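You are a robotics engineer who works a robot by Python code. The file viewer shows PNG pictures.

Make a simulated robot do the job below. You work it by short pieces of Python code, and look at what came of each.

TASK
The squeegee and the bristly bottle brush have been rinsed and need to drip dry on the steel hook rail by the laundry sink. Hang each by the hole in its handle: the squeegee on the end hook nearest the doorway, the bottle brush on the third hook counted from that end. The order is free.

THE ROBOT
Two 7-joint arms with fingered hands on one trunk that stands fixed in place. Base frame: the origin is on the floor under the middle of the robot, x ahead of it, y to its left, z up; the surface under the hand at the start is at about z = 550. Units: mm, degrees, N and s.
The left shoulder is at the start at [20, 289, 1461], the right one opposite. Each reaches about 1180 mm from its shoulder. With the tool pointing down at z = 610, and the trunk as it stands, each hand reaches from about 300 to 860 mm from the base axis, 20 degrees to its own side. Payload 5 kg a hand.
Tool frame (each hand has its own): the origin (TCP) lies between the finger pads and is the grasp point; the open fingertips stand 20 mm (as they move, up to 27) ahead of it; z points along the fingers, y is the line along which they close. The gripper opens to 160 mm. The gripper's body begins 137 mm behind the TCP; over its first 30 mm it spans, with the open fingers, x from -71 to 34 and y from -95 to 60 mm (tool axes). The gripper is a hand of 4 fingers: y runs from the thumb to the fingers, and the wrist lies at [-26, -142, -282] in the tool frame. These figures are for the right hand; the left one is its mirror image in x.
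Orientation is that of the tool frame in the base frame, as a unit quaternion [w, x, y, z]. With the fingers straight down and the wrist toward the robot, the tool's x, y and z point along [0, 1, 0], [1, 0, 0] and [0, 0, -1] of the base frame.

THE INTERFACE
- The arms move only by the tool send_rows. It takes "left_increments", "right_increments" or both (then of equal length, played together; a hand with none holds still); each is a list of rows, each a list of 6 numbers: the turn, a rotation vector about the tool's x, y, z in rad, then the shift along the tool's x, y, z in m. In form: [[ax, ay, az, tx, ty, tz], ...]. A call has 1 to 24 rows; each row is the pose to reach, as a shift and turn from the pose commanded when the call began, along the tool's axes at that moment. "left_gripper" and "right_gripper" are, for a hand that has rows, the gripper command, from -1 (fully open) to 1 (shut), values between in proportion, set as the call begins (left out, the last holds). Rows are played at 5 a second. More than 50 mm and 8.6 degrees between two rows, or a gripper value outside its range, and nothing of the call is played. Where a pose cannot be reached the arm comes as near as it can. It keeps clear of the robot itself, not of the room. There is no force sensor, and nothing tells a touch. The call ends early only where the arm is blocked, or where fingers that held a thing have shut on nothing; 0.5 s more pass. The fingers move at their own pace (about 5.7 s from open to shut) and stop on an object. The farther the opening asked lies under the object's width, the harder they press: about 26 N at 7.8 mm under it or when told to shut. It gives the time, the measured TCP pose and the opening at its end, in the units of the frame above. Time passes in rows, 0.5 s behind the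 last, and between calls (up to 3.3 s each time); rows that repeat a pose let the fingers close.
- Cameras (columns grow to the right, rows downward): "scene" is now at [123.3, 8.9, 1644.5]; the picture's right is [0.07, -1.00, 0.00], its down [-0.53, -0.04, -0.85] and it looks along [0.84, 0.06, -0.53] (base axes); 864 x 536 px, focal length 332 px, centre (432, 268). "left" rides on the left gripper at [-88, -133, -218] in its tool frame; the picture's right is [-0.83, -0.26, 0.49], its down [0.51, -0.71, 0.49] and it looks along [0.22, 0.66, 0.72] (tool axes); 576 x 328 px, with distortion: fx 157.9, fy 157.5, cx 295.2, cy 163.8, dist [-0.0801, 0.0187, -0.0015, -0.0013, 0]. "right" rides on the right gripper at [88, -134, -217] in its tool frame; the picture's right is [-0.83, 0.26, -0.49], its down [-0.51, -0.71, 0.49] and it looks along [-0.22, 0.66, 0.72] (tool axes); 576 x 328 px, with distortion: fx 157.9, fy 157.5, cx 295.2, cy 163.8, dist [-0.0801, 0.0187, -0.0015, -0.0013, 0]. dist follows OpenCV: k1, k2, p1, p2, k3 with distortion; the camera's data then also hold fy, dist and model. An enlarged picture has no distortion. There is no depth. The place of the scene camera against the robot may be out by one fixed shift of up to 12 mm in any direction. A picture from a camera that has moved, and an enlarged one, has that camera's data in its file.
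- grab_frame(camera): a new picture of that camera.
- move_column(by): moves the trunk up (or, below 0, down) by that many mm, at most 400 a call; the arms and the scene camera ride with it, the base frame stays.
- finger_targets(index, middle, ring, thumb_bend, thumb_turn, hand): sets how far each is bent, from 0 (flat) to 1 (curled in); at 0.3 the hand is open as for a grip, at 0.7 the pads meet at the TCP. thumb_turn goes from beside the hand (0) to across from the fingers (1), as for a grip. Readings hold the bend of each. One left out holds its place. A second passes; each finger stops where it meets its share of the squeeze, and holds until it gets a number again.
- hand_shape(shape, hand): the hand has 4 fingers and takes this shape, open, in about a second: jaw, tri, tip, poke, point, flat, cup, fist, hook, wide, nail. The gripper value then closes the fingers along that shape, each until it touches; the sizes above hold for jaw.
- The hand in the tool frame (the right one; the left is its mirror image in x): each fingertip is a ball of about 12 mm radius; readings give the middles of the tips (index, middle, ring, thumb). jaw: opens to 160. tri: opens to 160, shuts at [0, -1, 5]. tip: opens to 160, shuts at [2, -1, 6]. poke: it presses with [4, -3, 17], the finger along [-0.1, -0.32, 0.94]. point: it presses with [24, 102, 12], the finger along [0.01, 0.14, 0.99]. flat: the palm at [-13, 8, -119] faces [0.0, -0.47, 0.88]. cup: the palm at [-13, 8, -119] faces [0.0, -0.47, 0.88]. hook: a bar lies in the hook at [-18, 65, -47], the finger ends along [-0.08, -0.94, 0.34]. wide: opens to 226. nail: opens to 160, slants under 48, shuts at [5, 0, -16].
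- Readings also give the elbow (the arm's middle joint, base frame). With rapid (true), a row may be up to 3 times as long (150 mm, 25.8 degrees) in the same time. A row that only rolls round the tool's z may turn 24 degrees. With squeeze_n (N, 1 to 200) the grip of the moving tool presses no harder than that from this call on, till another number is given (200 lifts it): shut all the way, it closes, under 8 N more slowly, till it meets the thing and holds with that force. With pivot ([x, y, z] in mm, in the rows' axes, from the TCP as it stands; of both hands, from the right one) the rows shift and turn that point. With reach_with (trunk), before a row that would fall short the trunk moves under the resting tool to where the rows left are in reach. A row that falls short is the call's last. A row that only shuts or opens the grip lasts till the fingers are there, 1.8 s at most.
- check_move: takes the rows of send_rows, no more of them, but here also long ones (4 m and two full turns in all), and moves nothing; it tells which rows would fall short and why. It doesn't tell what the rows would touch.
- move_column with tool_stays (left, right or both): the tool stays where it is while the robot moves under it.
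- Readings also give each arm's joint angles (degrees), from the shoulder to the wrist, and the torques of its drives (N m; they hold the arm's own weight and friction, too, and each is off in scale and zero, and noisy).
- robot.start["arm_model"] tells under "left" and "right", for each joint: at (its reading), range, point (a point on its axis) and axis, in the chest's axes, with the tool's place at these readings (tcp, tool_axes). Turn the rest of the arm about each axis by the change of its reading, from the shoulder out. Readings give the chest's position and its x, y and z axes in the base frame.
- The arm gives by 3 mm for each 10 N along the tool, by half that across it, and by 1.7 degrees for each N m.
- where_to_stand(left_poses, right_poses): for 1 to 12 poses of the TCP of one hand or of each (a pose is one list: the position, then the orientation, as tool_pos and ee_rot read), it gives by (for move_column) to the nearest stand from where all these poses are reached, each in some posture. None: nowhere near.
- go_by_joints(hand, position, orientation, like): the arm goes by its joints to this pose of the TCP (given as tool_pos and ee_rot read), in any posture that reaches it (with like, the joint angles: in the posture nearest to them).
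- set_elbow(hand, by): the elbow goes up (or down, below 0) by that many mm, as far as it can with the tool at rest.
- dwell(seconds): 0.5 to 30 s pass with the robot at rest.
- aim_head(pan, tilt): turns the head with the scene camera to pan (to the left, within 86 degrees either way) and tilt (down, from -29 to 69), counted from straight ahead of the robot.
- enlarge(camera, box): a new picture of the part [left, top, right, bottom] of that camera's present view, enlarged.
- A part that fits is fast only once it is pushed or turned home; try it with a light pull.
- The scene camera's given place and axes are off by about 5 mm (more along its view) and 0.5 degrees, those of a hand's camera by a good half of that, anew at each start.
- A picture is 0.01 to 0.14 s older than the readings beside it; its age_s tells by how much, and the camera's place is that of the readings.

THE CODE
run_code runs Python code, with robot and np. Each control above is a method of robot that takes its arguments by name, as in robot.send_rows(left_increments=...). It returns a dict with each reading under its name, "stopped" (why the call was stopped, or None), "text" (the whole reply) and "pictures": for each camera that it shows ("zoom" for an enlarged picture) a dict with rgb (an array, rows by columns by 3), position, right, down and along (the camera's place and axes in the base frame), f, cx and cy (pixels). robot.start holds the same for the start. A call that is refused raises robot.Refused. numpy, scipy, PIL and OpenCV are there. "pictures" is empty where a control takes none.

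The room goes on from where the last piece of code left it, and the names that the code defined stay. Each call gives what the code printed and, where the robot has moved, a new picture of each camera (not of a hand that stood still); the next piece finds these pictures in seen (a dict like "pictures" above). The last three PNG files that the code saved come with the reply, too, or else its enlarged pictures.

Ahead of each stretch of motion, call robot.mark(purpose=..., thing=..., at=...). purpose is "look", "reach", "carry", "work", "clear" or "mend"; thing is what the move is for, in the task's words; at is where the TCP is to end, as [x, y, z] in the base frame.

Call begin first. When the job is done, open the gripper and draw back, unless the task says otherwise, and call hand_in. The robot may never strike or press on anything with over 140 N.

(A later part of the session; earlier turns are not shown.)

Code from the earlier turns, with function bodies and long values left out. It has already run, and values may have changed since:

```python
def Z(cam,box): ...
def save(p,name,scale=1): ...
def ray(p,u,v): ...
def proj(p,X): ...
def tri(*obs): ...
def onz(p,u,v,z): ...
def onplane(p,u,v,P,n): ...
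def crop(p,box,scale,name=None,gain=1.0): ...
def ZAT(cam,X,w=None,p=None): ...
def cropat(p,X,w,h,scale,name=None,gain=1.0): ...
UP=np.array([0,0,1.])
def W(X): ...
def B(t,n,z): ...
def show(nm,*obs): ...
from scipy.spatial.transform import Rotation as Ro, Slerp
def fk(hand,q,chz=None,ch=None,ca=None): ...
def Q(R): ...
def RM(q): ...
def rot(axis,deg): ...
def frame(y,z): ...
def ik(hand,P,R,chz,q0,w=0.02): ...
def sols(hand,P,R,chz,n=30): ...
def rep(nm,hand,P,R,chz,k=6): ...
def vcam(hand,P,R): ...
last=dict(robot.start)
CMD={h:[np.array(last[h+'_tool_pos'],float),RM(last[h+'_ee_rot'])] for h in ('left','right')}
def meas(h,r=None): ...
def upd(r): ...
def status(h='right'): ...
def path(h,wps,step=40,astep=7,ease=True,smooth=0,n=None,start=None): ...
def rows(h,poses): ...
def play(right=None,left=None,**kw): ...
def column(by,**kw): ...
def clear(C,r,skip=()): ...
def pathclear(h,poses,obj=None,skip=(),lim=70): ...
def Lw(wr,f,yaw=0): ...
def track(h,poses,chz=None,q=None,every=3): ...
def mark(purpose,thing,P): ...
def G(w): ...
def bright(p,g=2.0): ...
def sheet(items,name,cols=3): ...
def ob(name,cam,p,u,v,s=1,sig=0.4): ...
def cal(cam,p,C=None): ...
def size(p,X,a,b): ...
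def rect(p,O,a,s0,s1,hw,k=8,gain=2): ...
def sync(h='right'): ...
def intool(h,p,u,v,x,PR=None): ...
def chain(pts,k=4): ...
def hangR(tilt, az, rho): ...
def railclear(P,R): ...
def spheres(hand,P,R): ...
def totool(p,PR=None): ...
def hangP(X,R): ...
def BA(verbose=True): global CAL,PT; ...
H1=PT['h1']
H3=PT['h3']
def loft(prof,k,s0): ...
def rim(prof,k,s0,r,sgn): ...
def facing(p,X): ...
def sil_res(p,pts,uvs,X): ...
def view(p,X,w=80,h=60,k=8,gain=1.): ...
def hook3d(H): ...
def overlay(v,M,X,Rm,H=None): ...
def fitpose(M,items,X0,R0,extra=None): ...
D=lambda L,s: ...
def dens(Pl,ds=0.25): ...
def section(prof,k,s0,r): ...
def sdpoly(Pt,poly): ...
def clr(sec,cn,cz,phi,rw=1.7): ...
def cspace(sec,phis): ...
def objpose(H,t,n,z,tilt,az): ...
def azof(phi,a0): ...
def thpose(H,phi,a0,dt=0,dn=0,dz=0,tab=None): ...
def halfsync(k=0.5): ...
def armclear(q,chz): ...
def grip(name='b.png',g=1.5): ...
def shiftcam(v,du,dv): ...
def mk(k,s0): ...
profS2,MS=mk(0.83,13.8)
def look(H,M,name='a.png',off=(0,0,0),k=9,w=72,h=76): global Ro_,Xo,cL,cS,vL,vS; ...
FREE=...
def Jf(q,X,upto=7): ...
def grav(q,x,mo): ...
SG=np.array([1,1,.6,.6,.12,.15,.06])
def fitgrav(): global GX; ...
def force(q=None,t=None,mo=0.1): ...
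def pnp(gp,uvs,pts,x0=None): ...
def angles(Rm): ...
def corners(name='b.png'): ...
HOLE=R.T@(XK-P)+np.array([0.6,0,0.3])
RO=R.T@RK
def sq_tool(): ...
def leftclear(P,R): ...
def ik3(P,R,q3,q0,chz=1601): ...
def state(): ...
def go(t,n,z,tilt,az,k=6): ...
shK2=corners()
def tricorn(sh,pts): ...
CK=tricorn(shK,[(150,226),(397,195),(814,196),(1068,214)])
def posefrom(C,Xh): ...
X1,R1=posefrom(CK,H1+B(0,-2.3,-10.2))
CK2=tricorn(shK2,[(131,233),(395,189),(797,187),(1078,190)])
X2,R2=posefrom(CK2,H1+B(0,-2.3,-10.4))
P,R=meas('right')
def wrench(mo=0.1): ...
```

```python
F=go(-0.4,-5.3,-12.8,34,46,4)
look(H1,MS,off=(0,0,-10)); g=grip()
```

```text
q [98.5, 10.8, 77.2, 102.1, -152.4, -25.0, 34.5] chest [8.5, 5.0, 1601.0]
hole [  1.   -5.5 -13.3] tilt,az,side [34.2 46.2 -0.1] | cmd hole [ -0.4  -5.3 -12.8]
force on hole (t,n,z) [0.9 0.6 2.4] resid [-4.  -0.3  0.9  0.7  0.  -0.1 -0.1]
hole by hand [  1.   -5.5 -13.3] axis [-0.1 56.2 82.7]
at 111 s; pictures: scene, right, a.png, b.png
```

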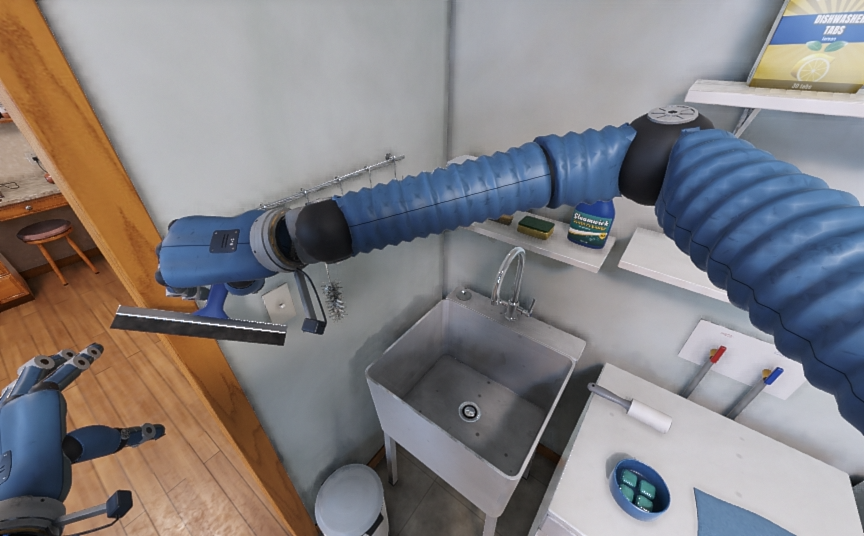

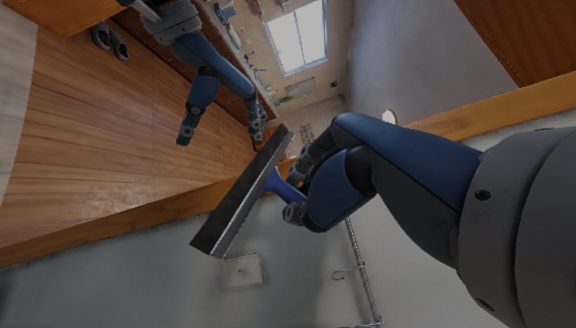

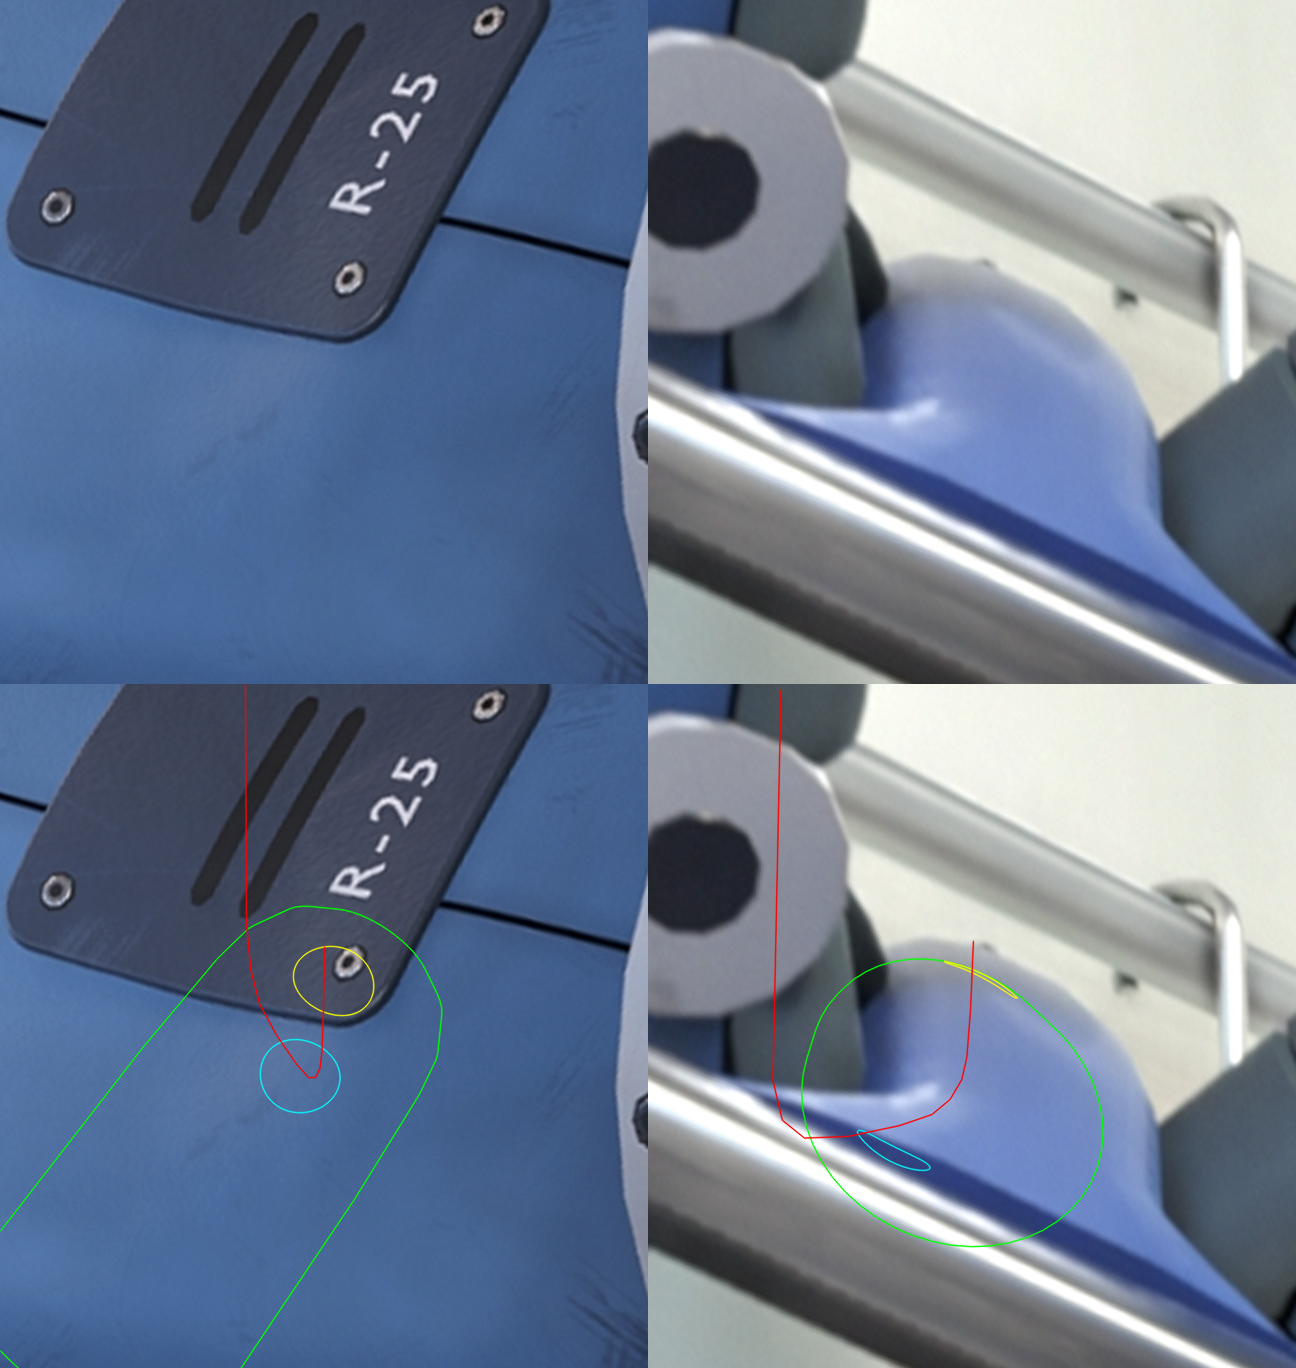

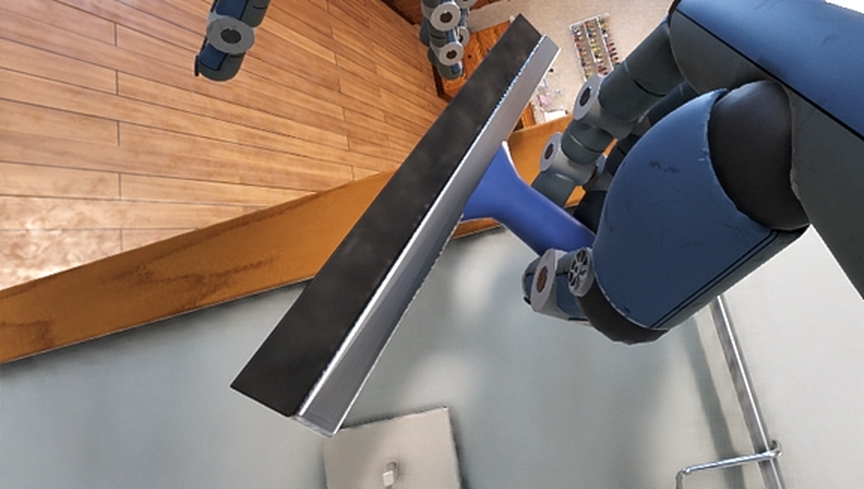

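```python
F=go(-0.4,-6.4,-14.1,41,46,4)
look(H1,MS,off=(0,0,-10)); g=grip()
```

```text
q [84.5, 13.2, 87.3, 103.9, -161.1, -28.7, 25.5] chest [8.5, 4.6, 1600.9]
hole [  0.7  -5.7 -14.1] tilt,az,side [40.9 46.1 -0.1] | cmd hole [ -0.4  -6.4 -14.1]
force on hole (t,n,z) [ 2.5 -1.   3.5] resid [-5.4 -1.2  0.3  0.9  0.  -0.2 -0.2]
hole by hand [  0.7  -5.7 -14.1] axis [-0.1 65.5 75.6]
at 112 s; pictures: scene, right, a.png, b.png
```

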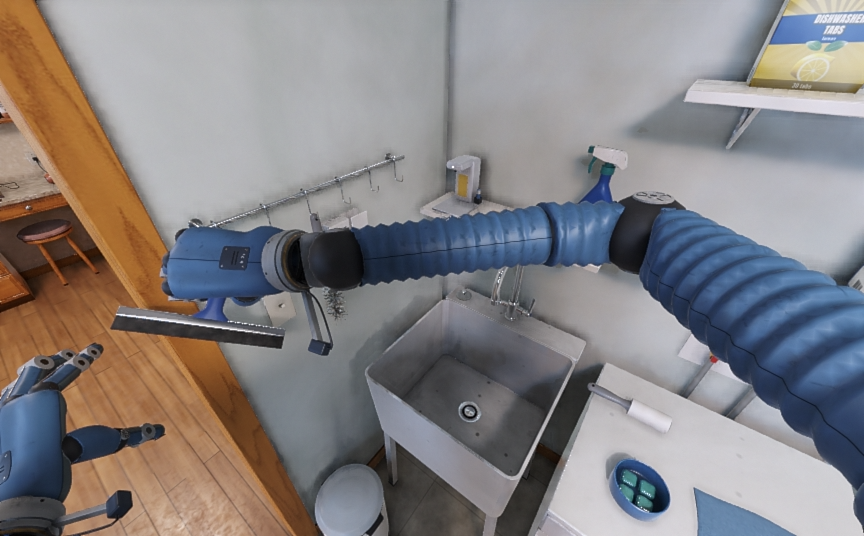

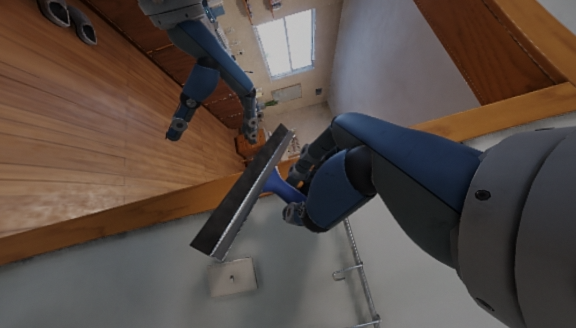

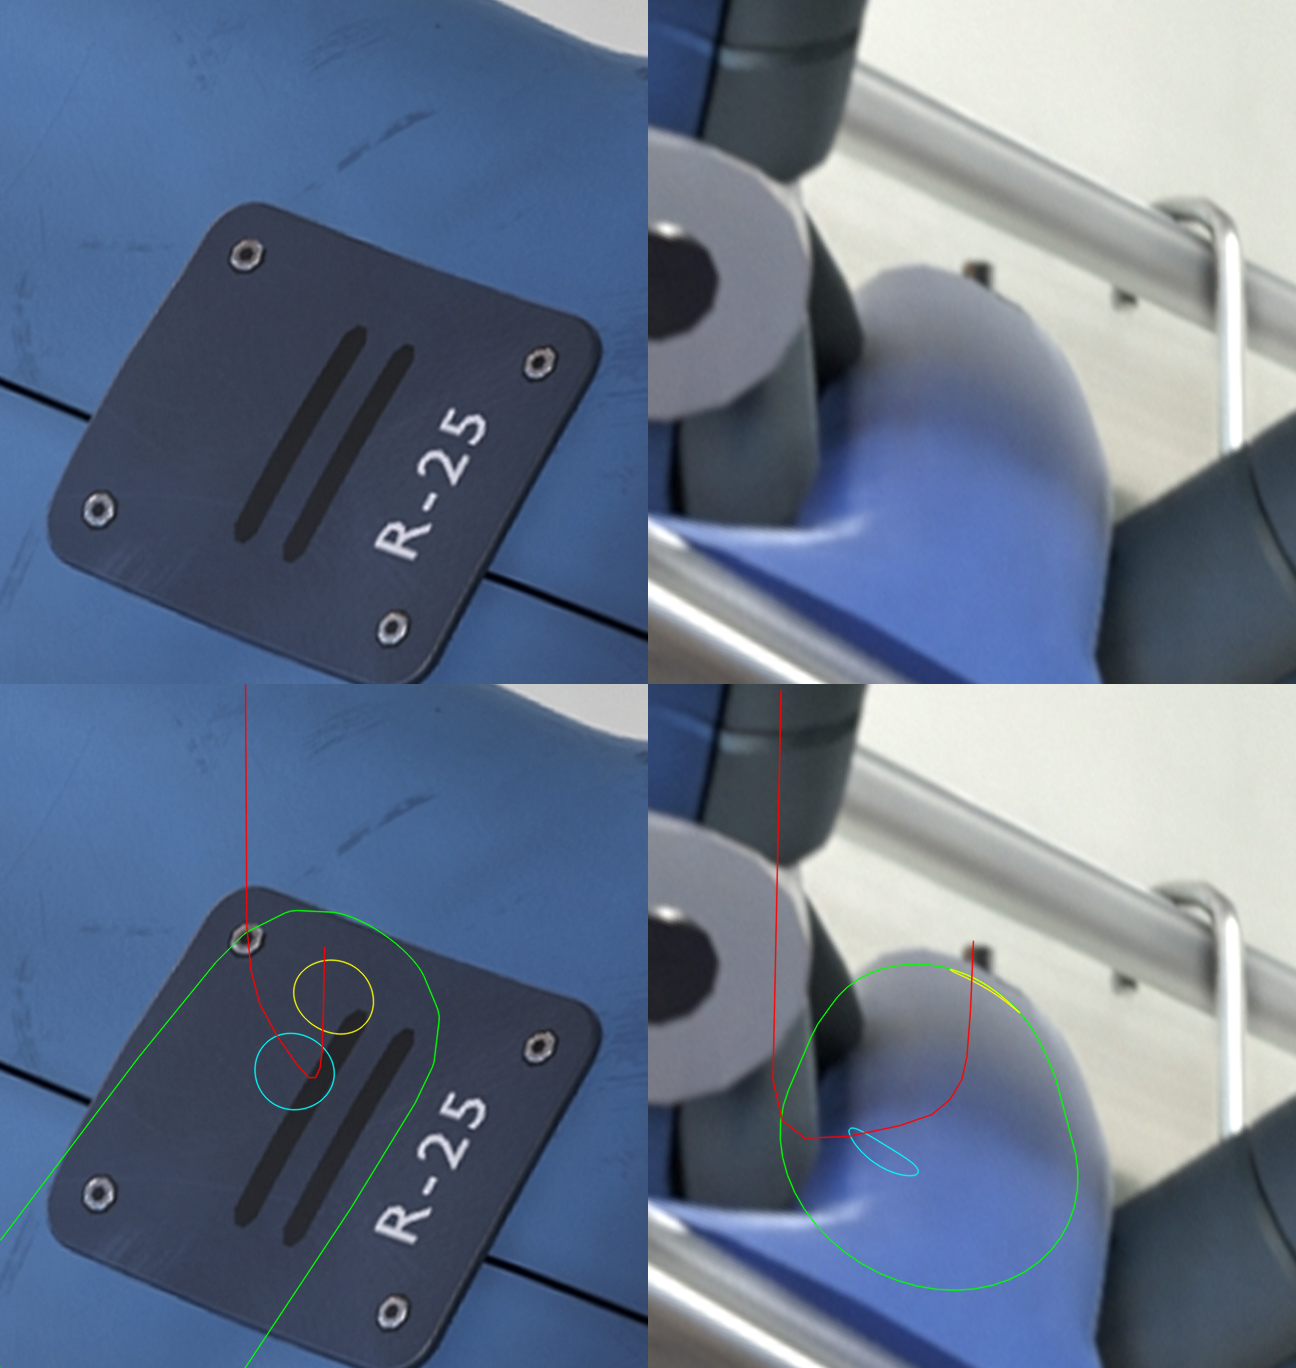

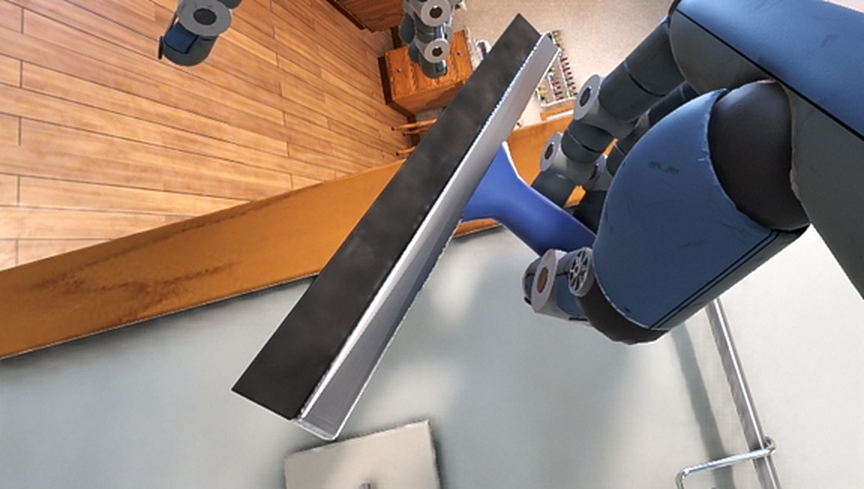

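```python
F=go(0.2,-8.3,-15.2,49,46,5)
if F is not None and np.linalg.norm(F)<7:
    F=go(0.2,-10.2,-16.3,57,46,5)
print(armclear(last['right_joint angles'],1601),leftclear(*meas('right')))
look(H1,MS,off=(0,0,-10)); g=grip()
```

```text
q [64.1, 12.7, 103.1, 104.0, -163.9, -28.6, 3.4] chest [8.1, 4.5, 1601.8]
hole [  1.1  -9.3 -15.2] tilt,az,side [49.1 46.1 -0. ] | cmd hole [  0.2  -8.3 -15.2]
force on hole (t,n,z) [2.4 1.8 3.4] resid [-3.8 -2.5  1.1  0.3  0.2 -0.2 -0.2]
q [48.9, 9.6, 114.0, 102.5, -164.5, -22.6, -15.2] chest [8.0, 6.3, 1602.0]
hole [  0.3 -11.3 -15.9] tilt,az,side [57.  46.1  0.1] | cmd hole [  0.2 -10.2 -16.3]
force on hole (t,n,z) [1.3 6.8 2.3] resid [-2.6 -4.3  0.8  0.9  0.  -0.4 -0.1]
{} 87.40817857462314
hole by hand [  0.3 -11.3 -15.9] axis [ 0.2 83.9 54.4]
at 115 s; pictures: scene, right, a.png, b.png
```

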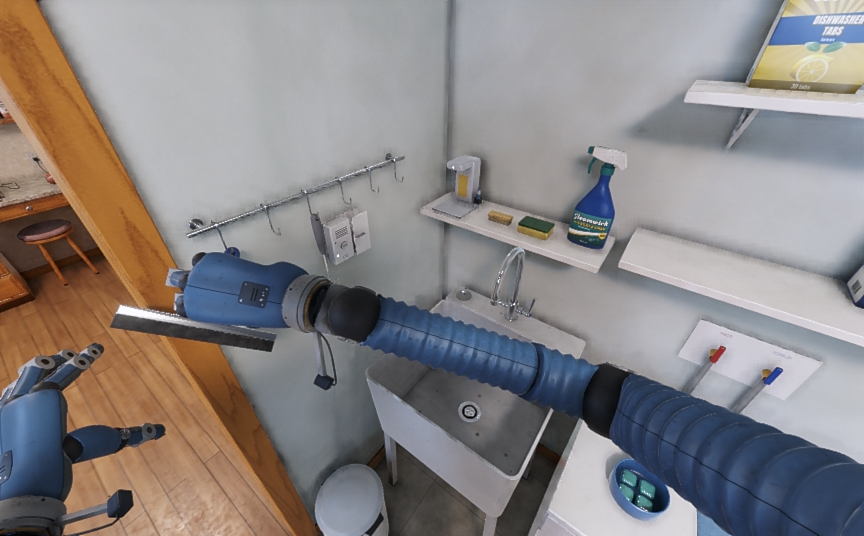

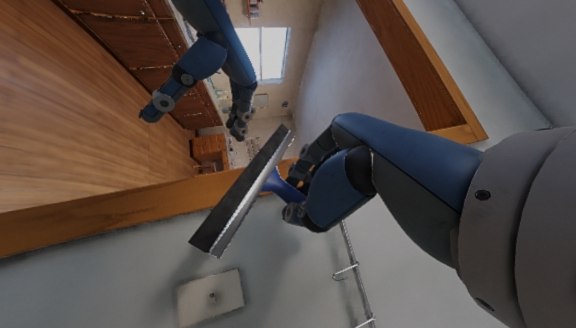

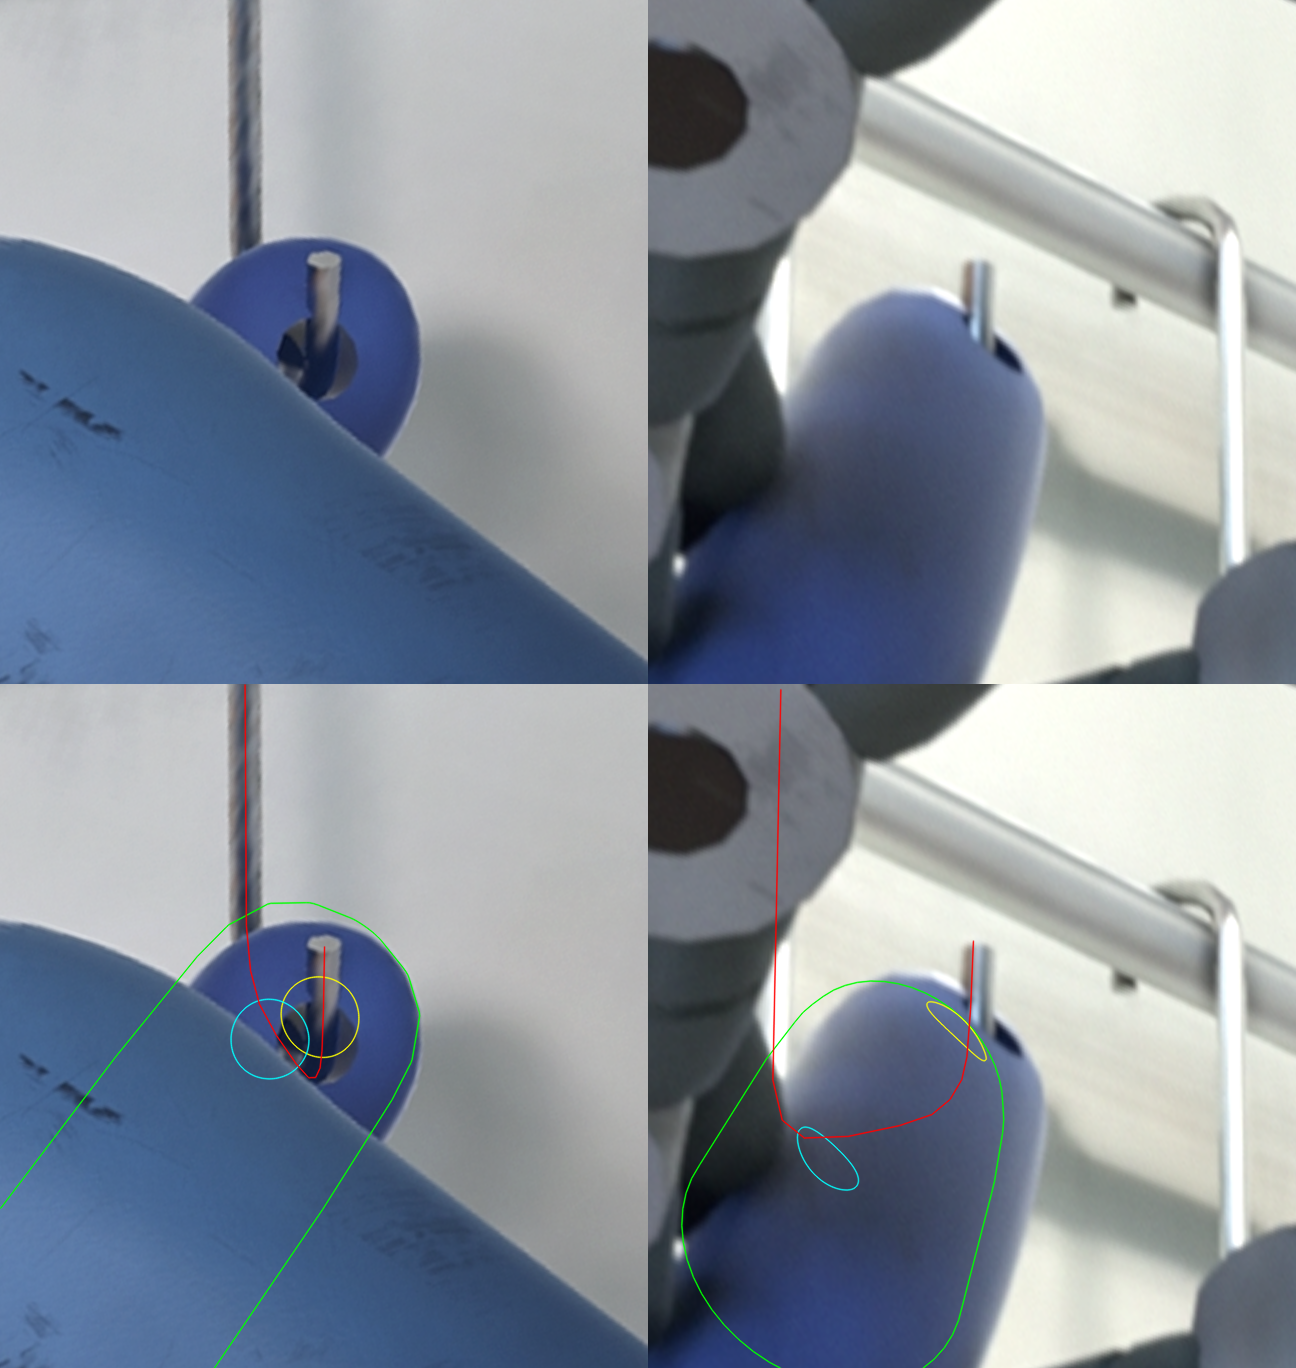

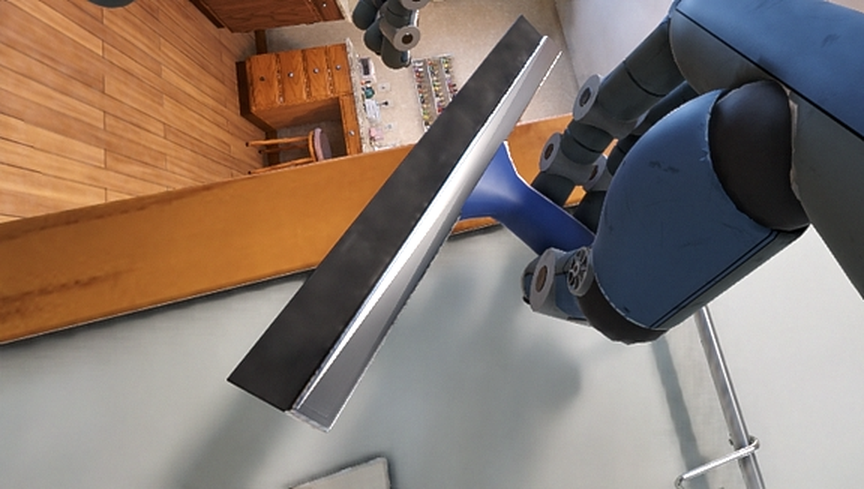

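```python
F=go(0.4,-10.5,-16.6,64,46,4)
if F is not None and np.linalg.norm(F)<8:
    F=go(0.4,-11.8,-17.2,72,42,4)
print(armclear(last['right_joint angles'],1601),leftclear(*meas('right')))
look(H1,MS,off=(0,0,-14)); g=grip()
```

```text
q [41.6, 7.7, 118.2, 99.9, -165.2, -14.0, -24.6] chest [7.8, 6.5, 1602.1]
hole [  0.8 -10.1 -18.2] tilt,az,side [64.2 46.3  0. ] | cmd hole [  0.4 -10.5 -16.6]
force on hole (t,n,z) [ 0.8 -0.9  1.9] resid [-1.5 -2.7  0.4  1.   0.1 -0.4 -0.1]
q [40.3, 7.8, 117.1, 94.5, -165.2, -0.9, -31.6] chest [8.3, 6.1, 1602.1]
hole [  0.8 -12.6 -18.9] tilt,az,side [72.2 42.2  0.3] | cmd hole [  0.4 -11.8 -17.2]
force on hole (t,n,z) [ 2.6 -3.8  2. ] resid [-2.5 -2.4  0.4  1.1 -0.1 -0.4 -0.1]
{} 83.44510657225489
hole by hand [  0.8 -12.6 -18.9] axis [ 0.5 95.2 30.5]
at 117 s; pictures: scene, right, a.png, b.png
```

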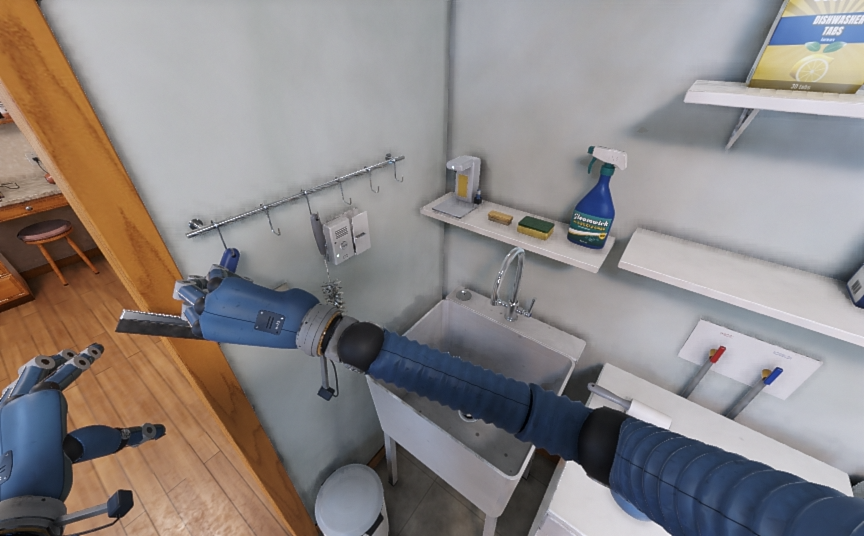

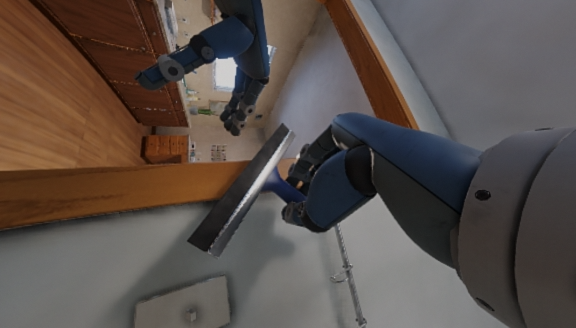

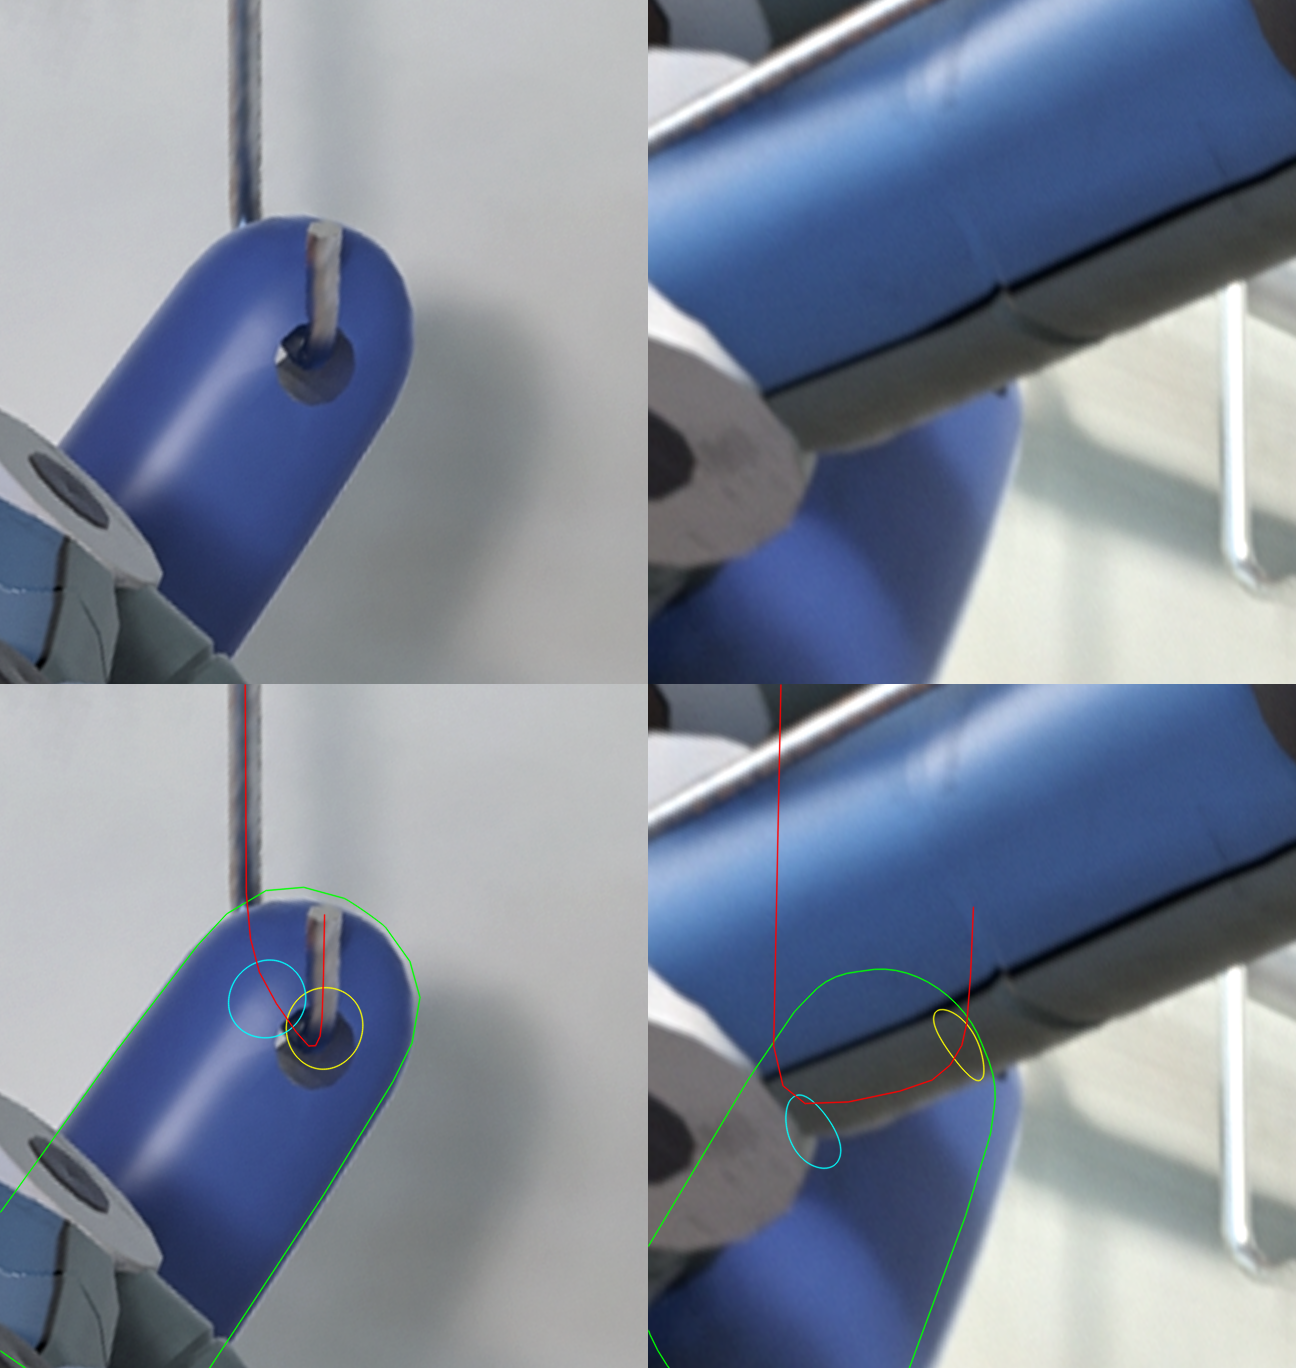

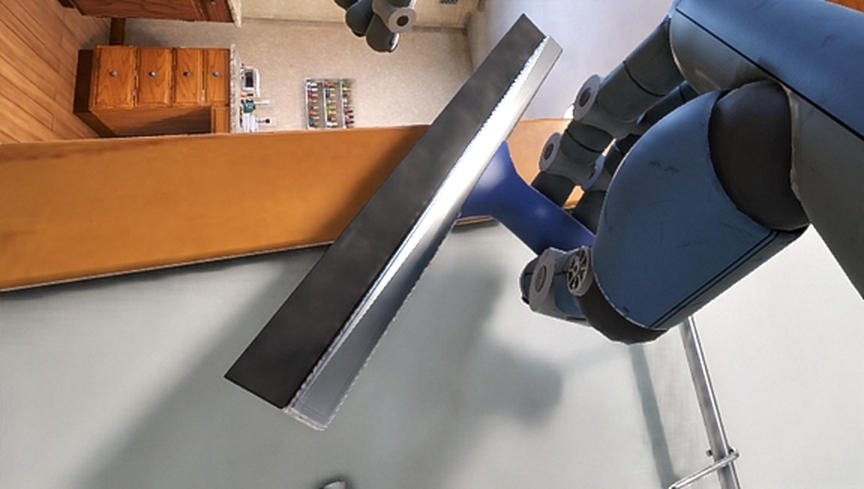

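```python
F=go(0.8,-14.8,-17.4,81,26,6)
if F is not None and np.linalg.norm(F)<8:
    F=go(0.5,-16,-18,87,1,7)
print(armclear(last['right_joint angles'],1601),leftclear(*meas('right')))
look(H1,MS,off=(0,0,-16)); g=grip()
```

```text
q [51.1, 11.7, 104.3, 86.2, -151.3, 15.3, -51.2] chest [7.8, 5.4, 1602.5]
hole [  0.3 -15.9 -18.8] tilt,az,side [80.9 26.4  0.1] | cmd hole [  0.8 -14.8 -17.4]
force on hole (t,n,z) [-1.5 -3.5  0.4] resid [-3.2  0.1  1.9  1.5 -0.2 -0.3 -0. ]
q [66.9, 14.1, 87.0, 80.5, -146.9, 22.9, -65.0] chest [8.4, 4.9, 1602.6]
hole [  3.  -16.5 -20.2] tilt,az,side [87.5  1.3 -0.1] | cmd hole [  0.5 -16.  -18. ]
force on hole (t,n,z) [-1.6 -2.8  0. ] resid [-3.2  0.9  1.7  1.2 -0.1 -0.1  0. ]
{} 130.94339337866344
hole by hand [  3.  -16.5 -20.2] axis [-0.1 99.9  4.4]
at 121 s; pictures: scene, right, a.png, b.png
```

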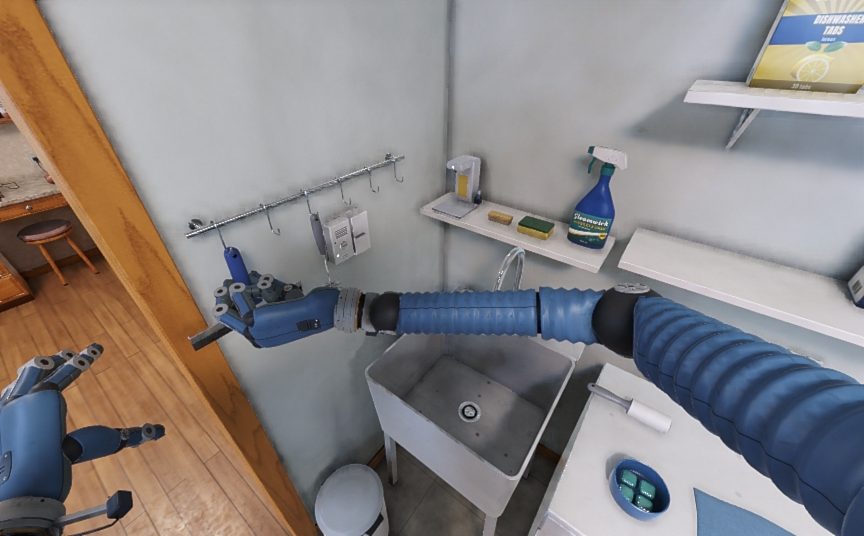

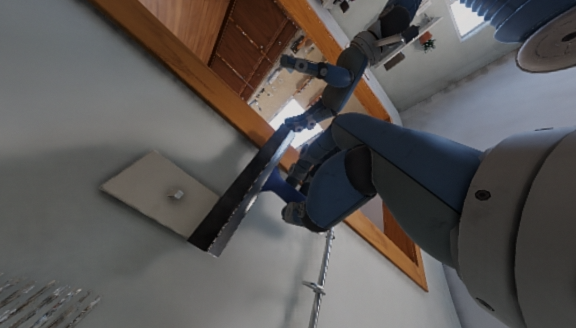

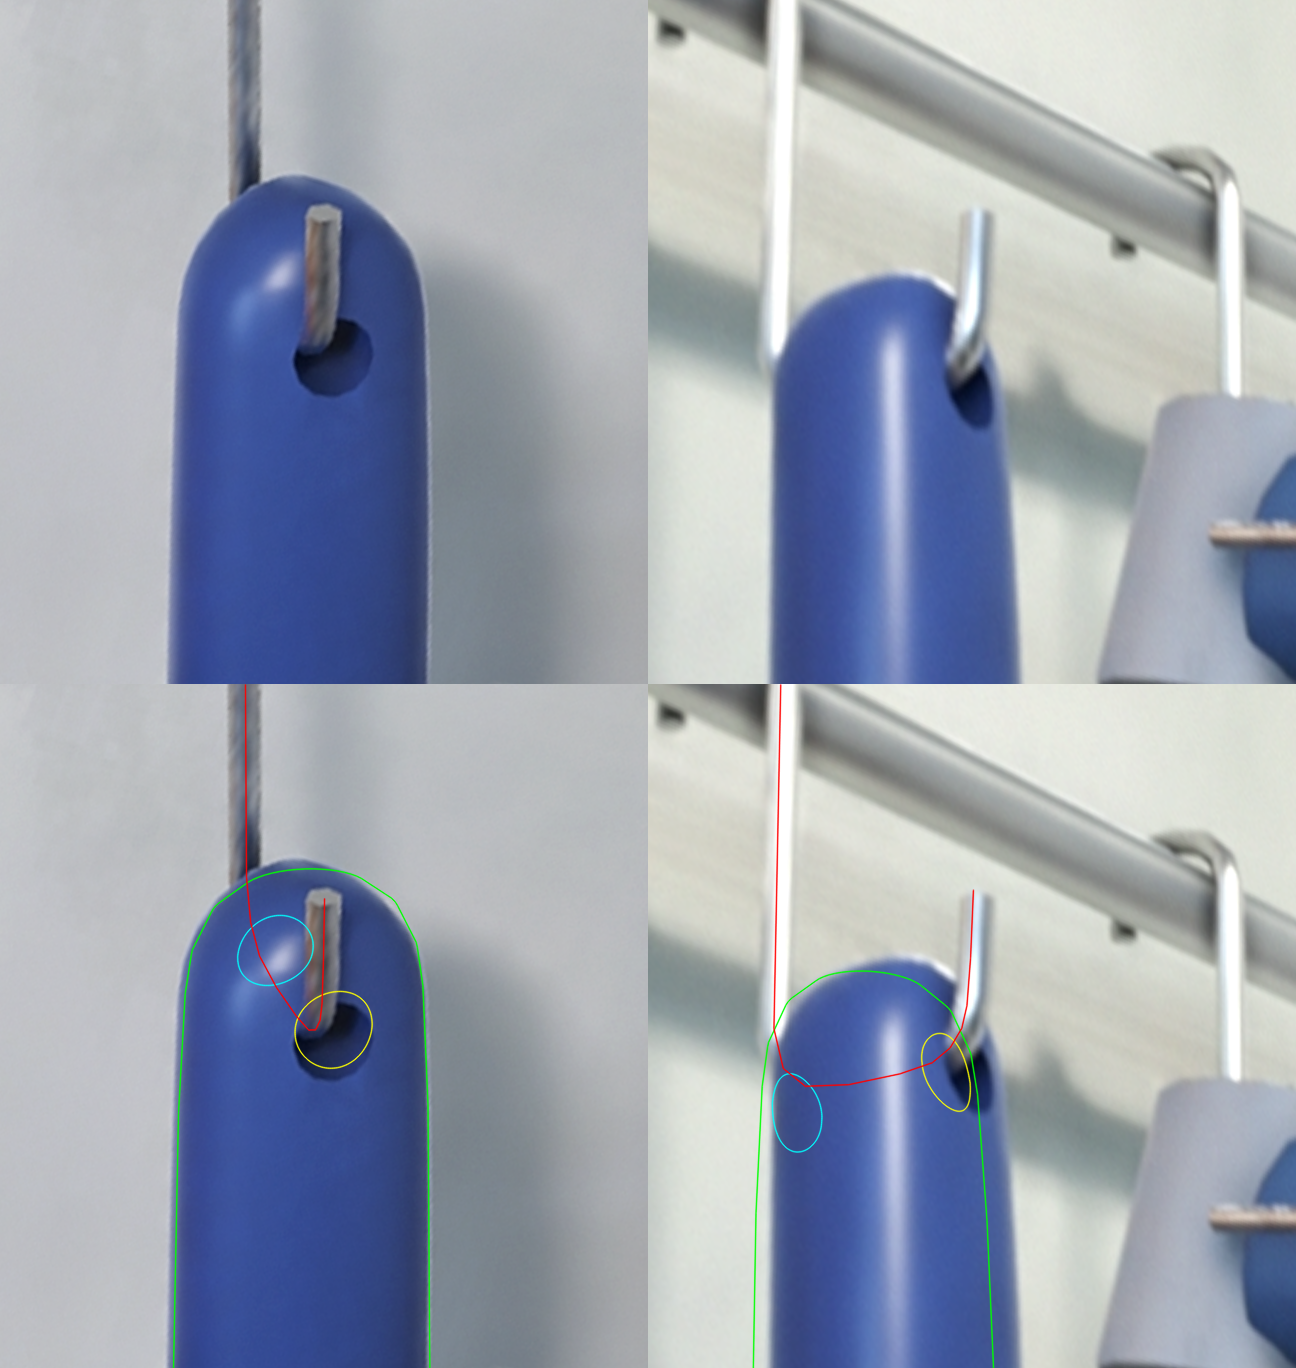

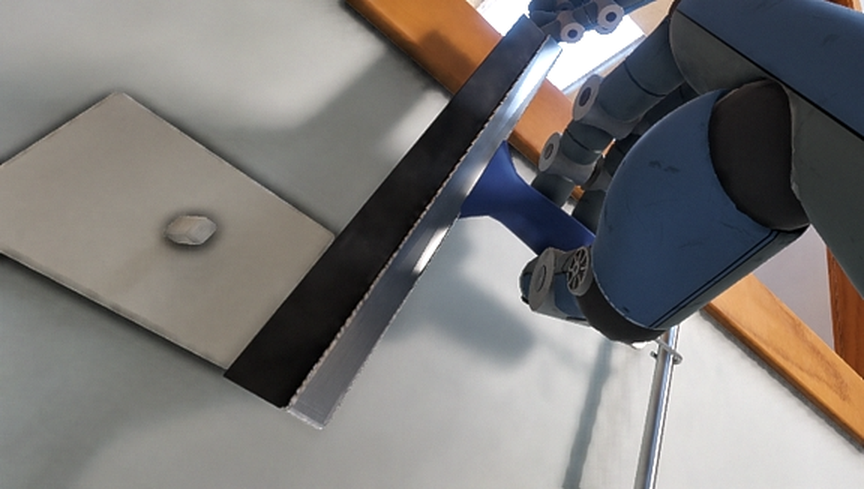

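```python
P,R=CMD['right']; back=(P+B(60,200,-30),R); mark('clear','squeegee',back[0])
play(right=[(P,R)],right_gripper=G(48)); status()
pr=path('right',[(P+B(0,50,0),R),back],step=28,smooth=1)
txt=robot.check_move(right_increments=rows('right',pr))['text']; print(txt[:50]); q=track('right',pr); print(armclear(q,1602))
if last['right_gripper_width']>40 and txt.startswith('every row'):
    play(right=pr,right_gripper=-1); status()
a=ZAT('scene',H1+B(120,0,-130),w=320); save(a,'a.png',1.5)
vs=[]
for H in (H1,H3):
    cS=cal('scene',ZAT('scene',H,w=110)); cL=cal('left2',ZAT('left',H,w=130)); vs+=[view(cS,H-16*UP,72,70,8,1.1),view(cL,H-16*UP,72,70,8,1.4)]
sheet(vs,'b.png',2);
```

```text
right t=122.8 stopped None tcp [ 706.4  302.8 1348.4] wall [ 290.4 -711.6 1348.4] err [ 2.1 -0.7 -1.8] [ 0.1 -0.3  0.4] w 49.3
   q [66.9, 14.2, 87.1, 80.7, -146.8, 22.7, -65.0] elbow(w) [ 559.7  -41.4 1427.8] chest [8.3, 5.0, 1602.6]
   tips [[15.4, 36.5, 6.0], [-14.9, 36.8, 6.1], [-44.8, -10.5, -88.0], [0.2, -38.8, 3.1]] [0.58, 0.58, 0.96, 0.58, 1.0]
every row is in reach
right fingertips at the last
0 [  67.   14.   87.   81. -147.   22.  -65.] 0.0 elb [ 562.  -38. 1430.]
3 [  64.   23.   88.   92. -147.   20.  -68.] 0.0 elb [ 591.   26. 1417.]
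6 [  62.   33.   87.  100. -148.   22.  -69.] 0.0 elb [ 615.   97. 1417.]
9 [  61.   39.   86.  105. -149.   24.  -70.] 0.0 elb [ 626.  145. 1423.]
{}
right t=125.3 stopped None tcp [ 605.8  120.2 1317.9] wall [ 346.9 -510.9 1317.9] err [-1.3 -0.  -2.3] [ 0.  -0.1  0.4] w 157.0
   q [64.5, 38.9, 81.7, 105.5, -140.4, 25.8, -77.3] elbow(w) [ 630.6  139.4 1435.3] chest [7.4, 2.0, 1601.9]
   tips [[14.9, 91.2, 4.9], [-15.0, 91.8, 6.2], [-45.3, -11.8, -87.2], [-0.3, -92.8, 2.9]] [0.31, 0.3, 0.95, 0.3, 0.97]
at 125 s; pictures: scene, right, a.png, b.png
```

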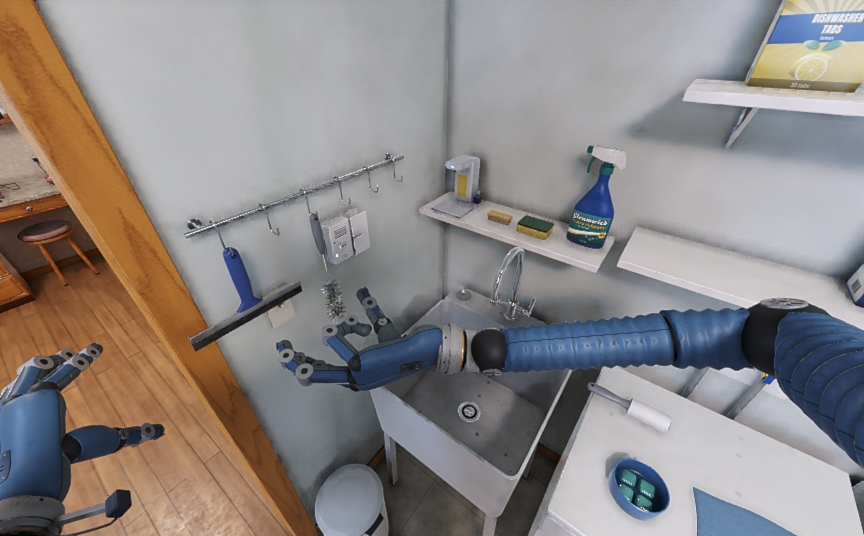

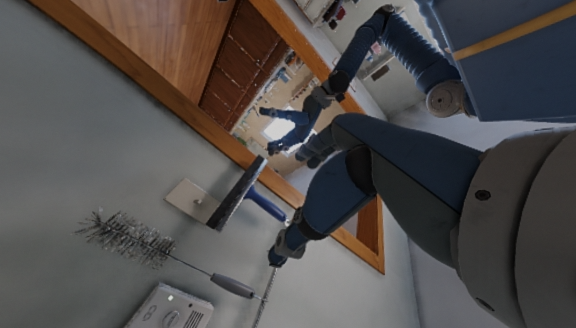

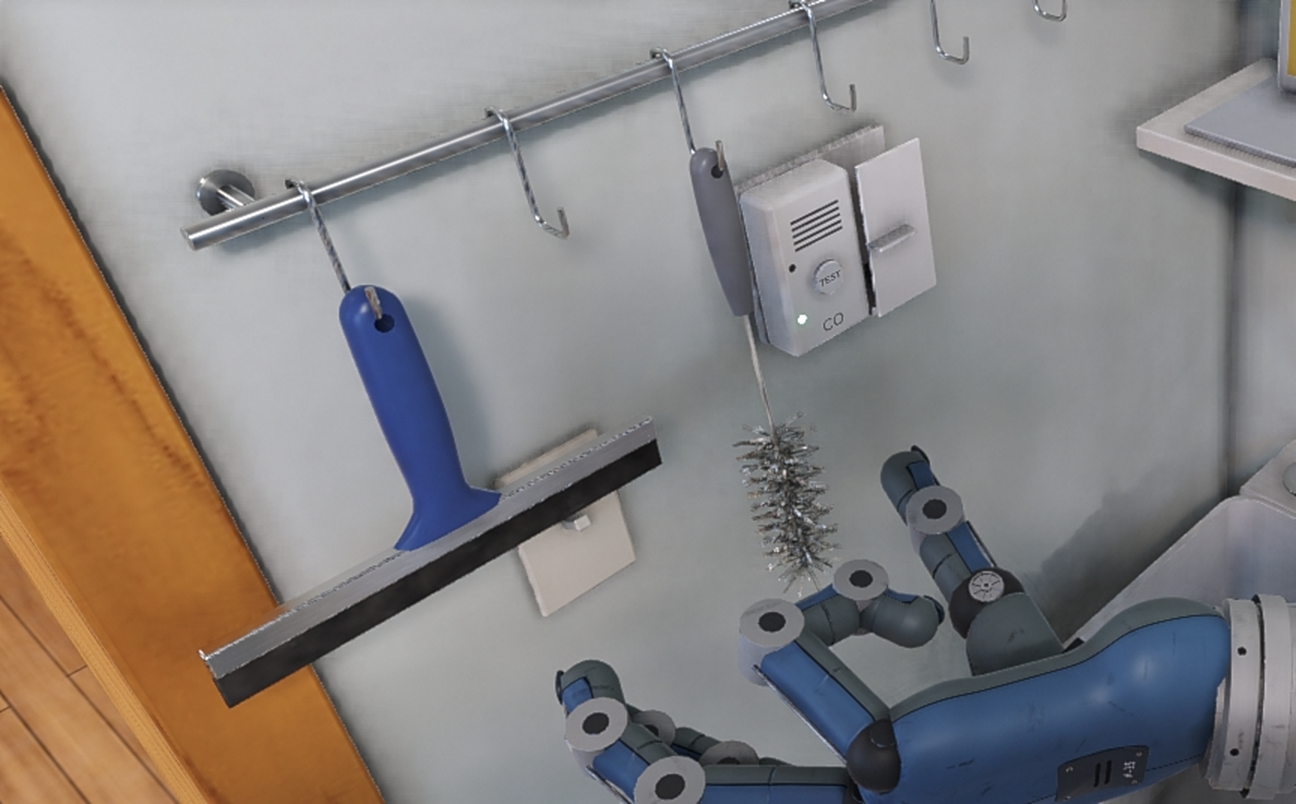

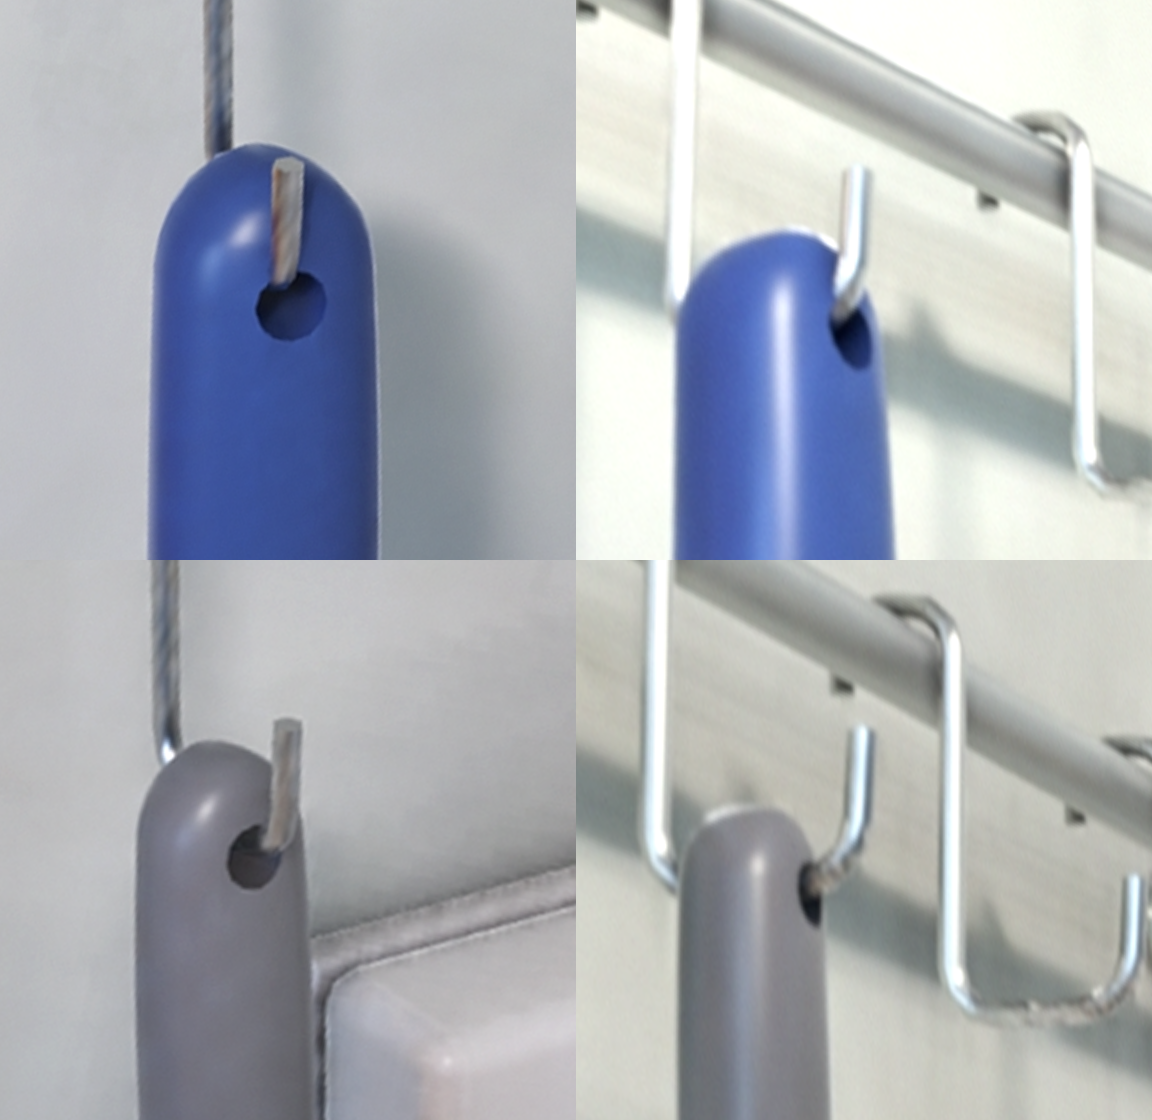

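```python
a0=Z('scene',[170,180,400,360]); upd(robot.dwell(seconds=2)); a1=Z('scene',[170,180,400,360])
d=np.abs(a0['rgb'].astype(int)-a1['rgb']).astype(np.uint8)
save(np.concatenate([a1['rgb'],np.clip(d.astype(int)*3,0,255).astype(np.uint8)],0),'a.png')
```

```text
at 127 s; pictures: scene, a.png
```

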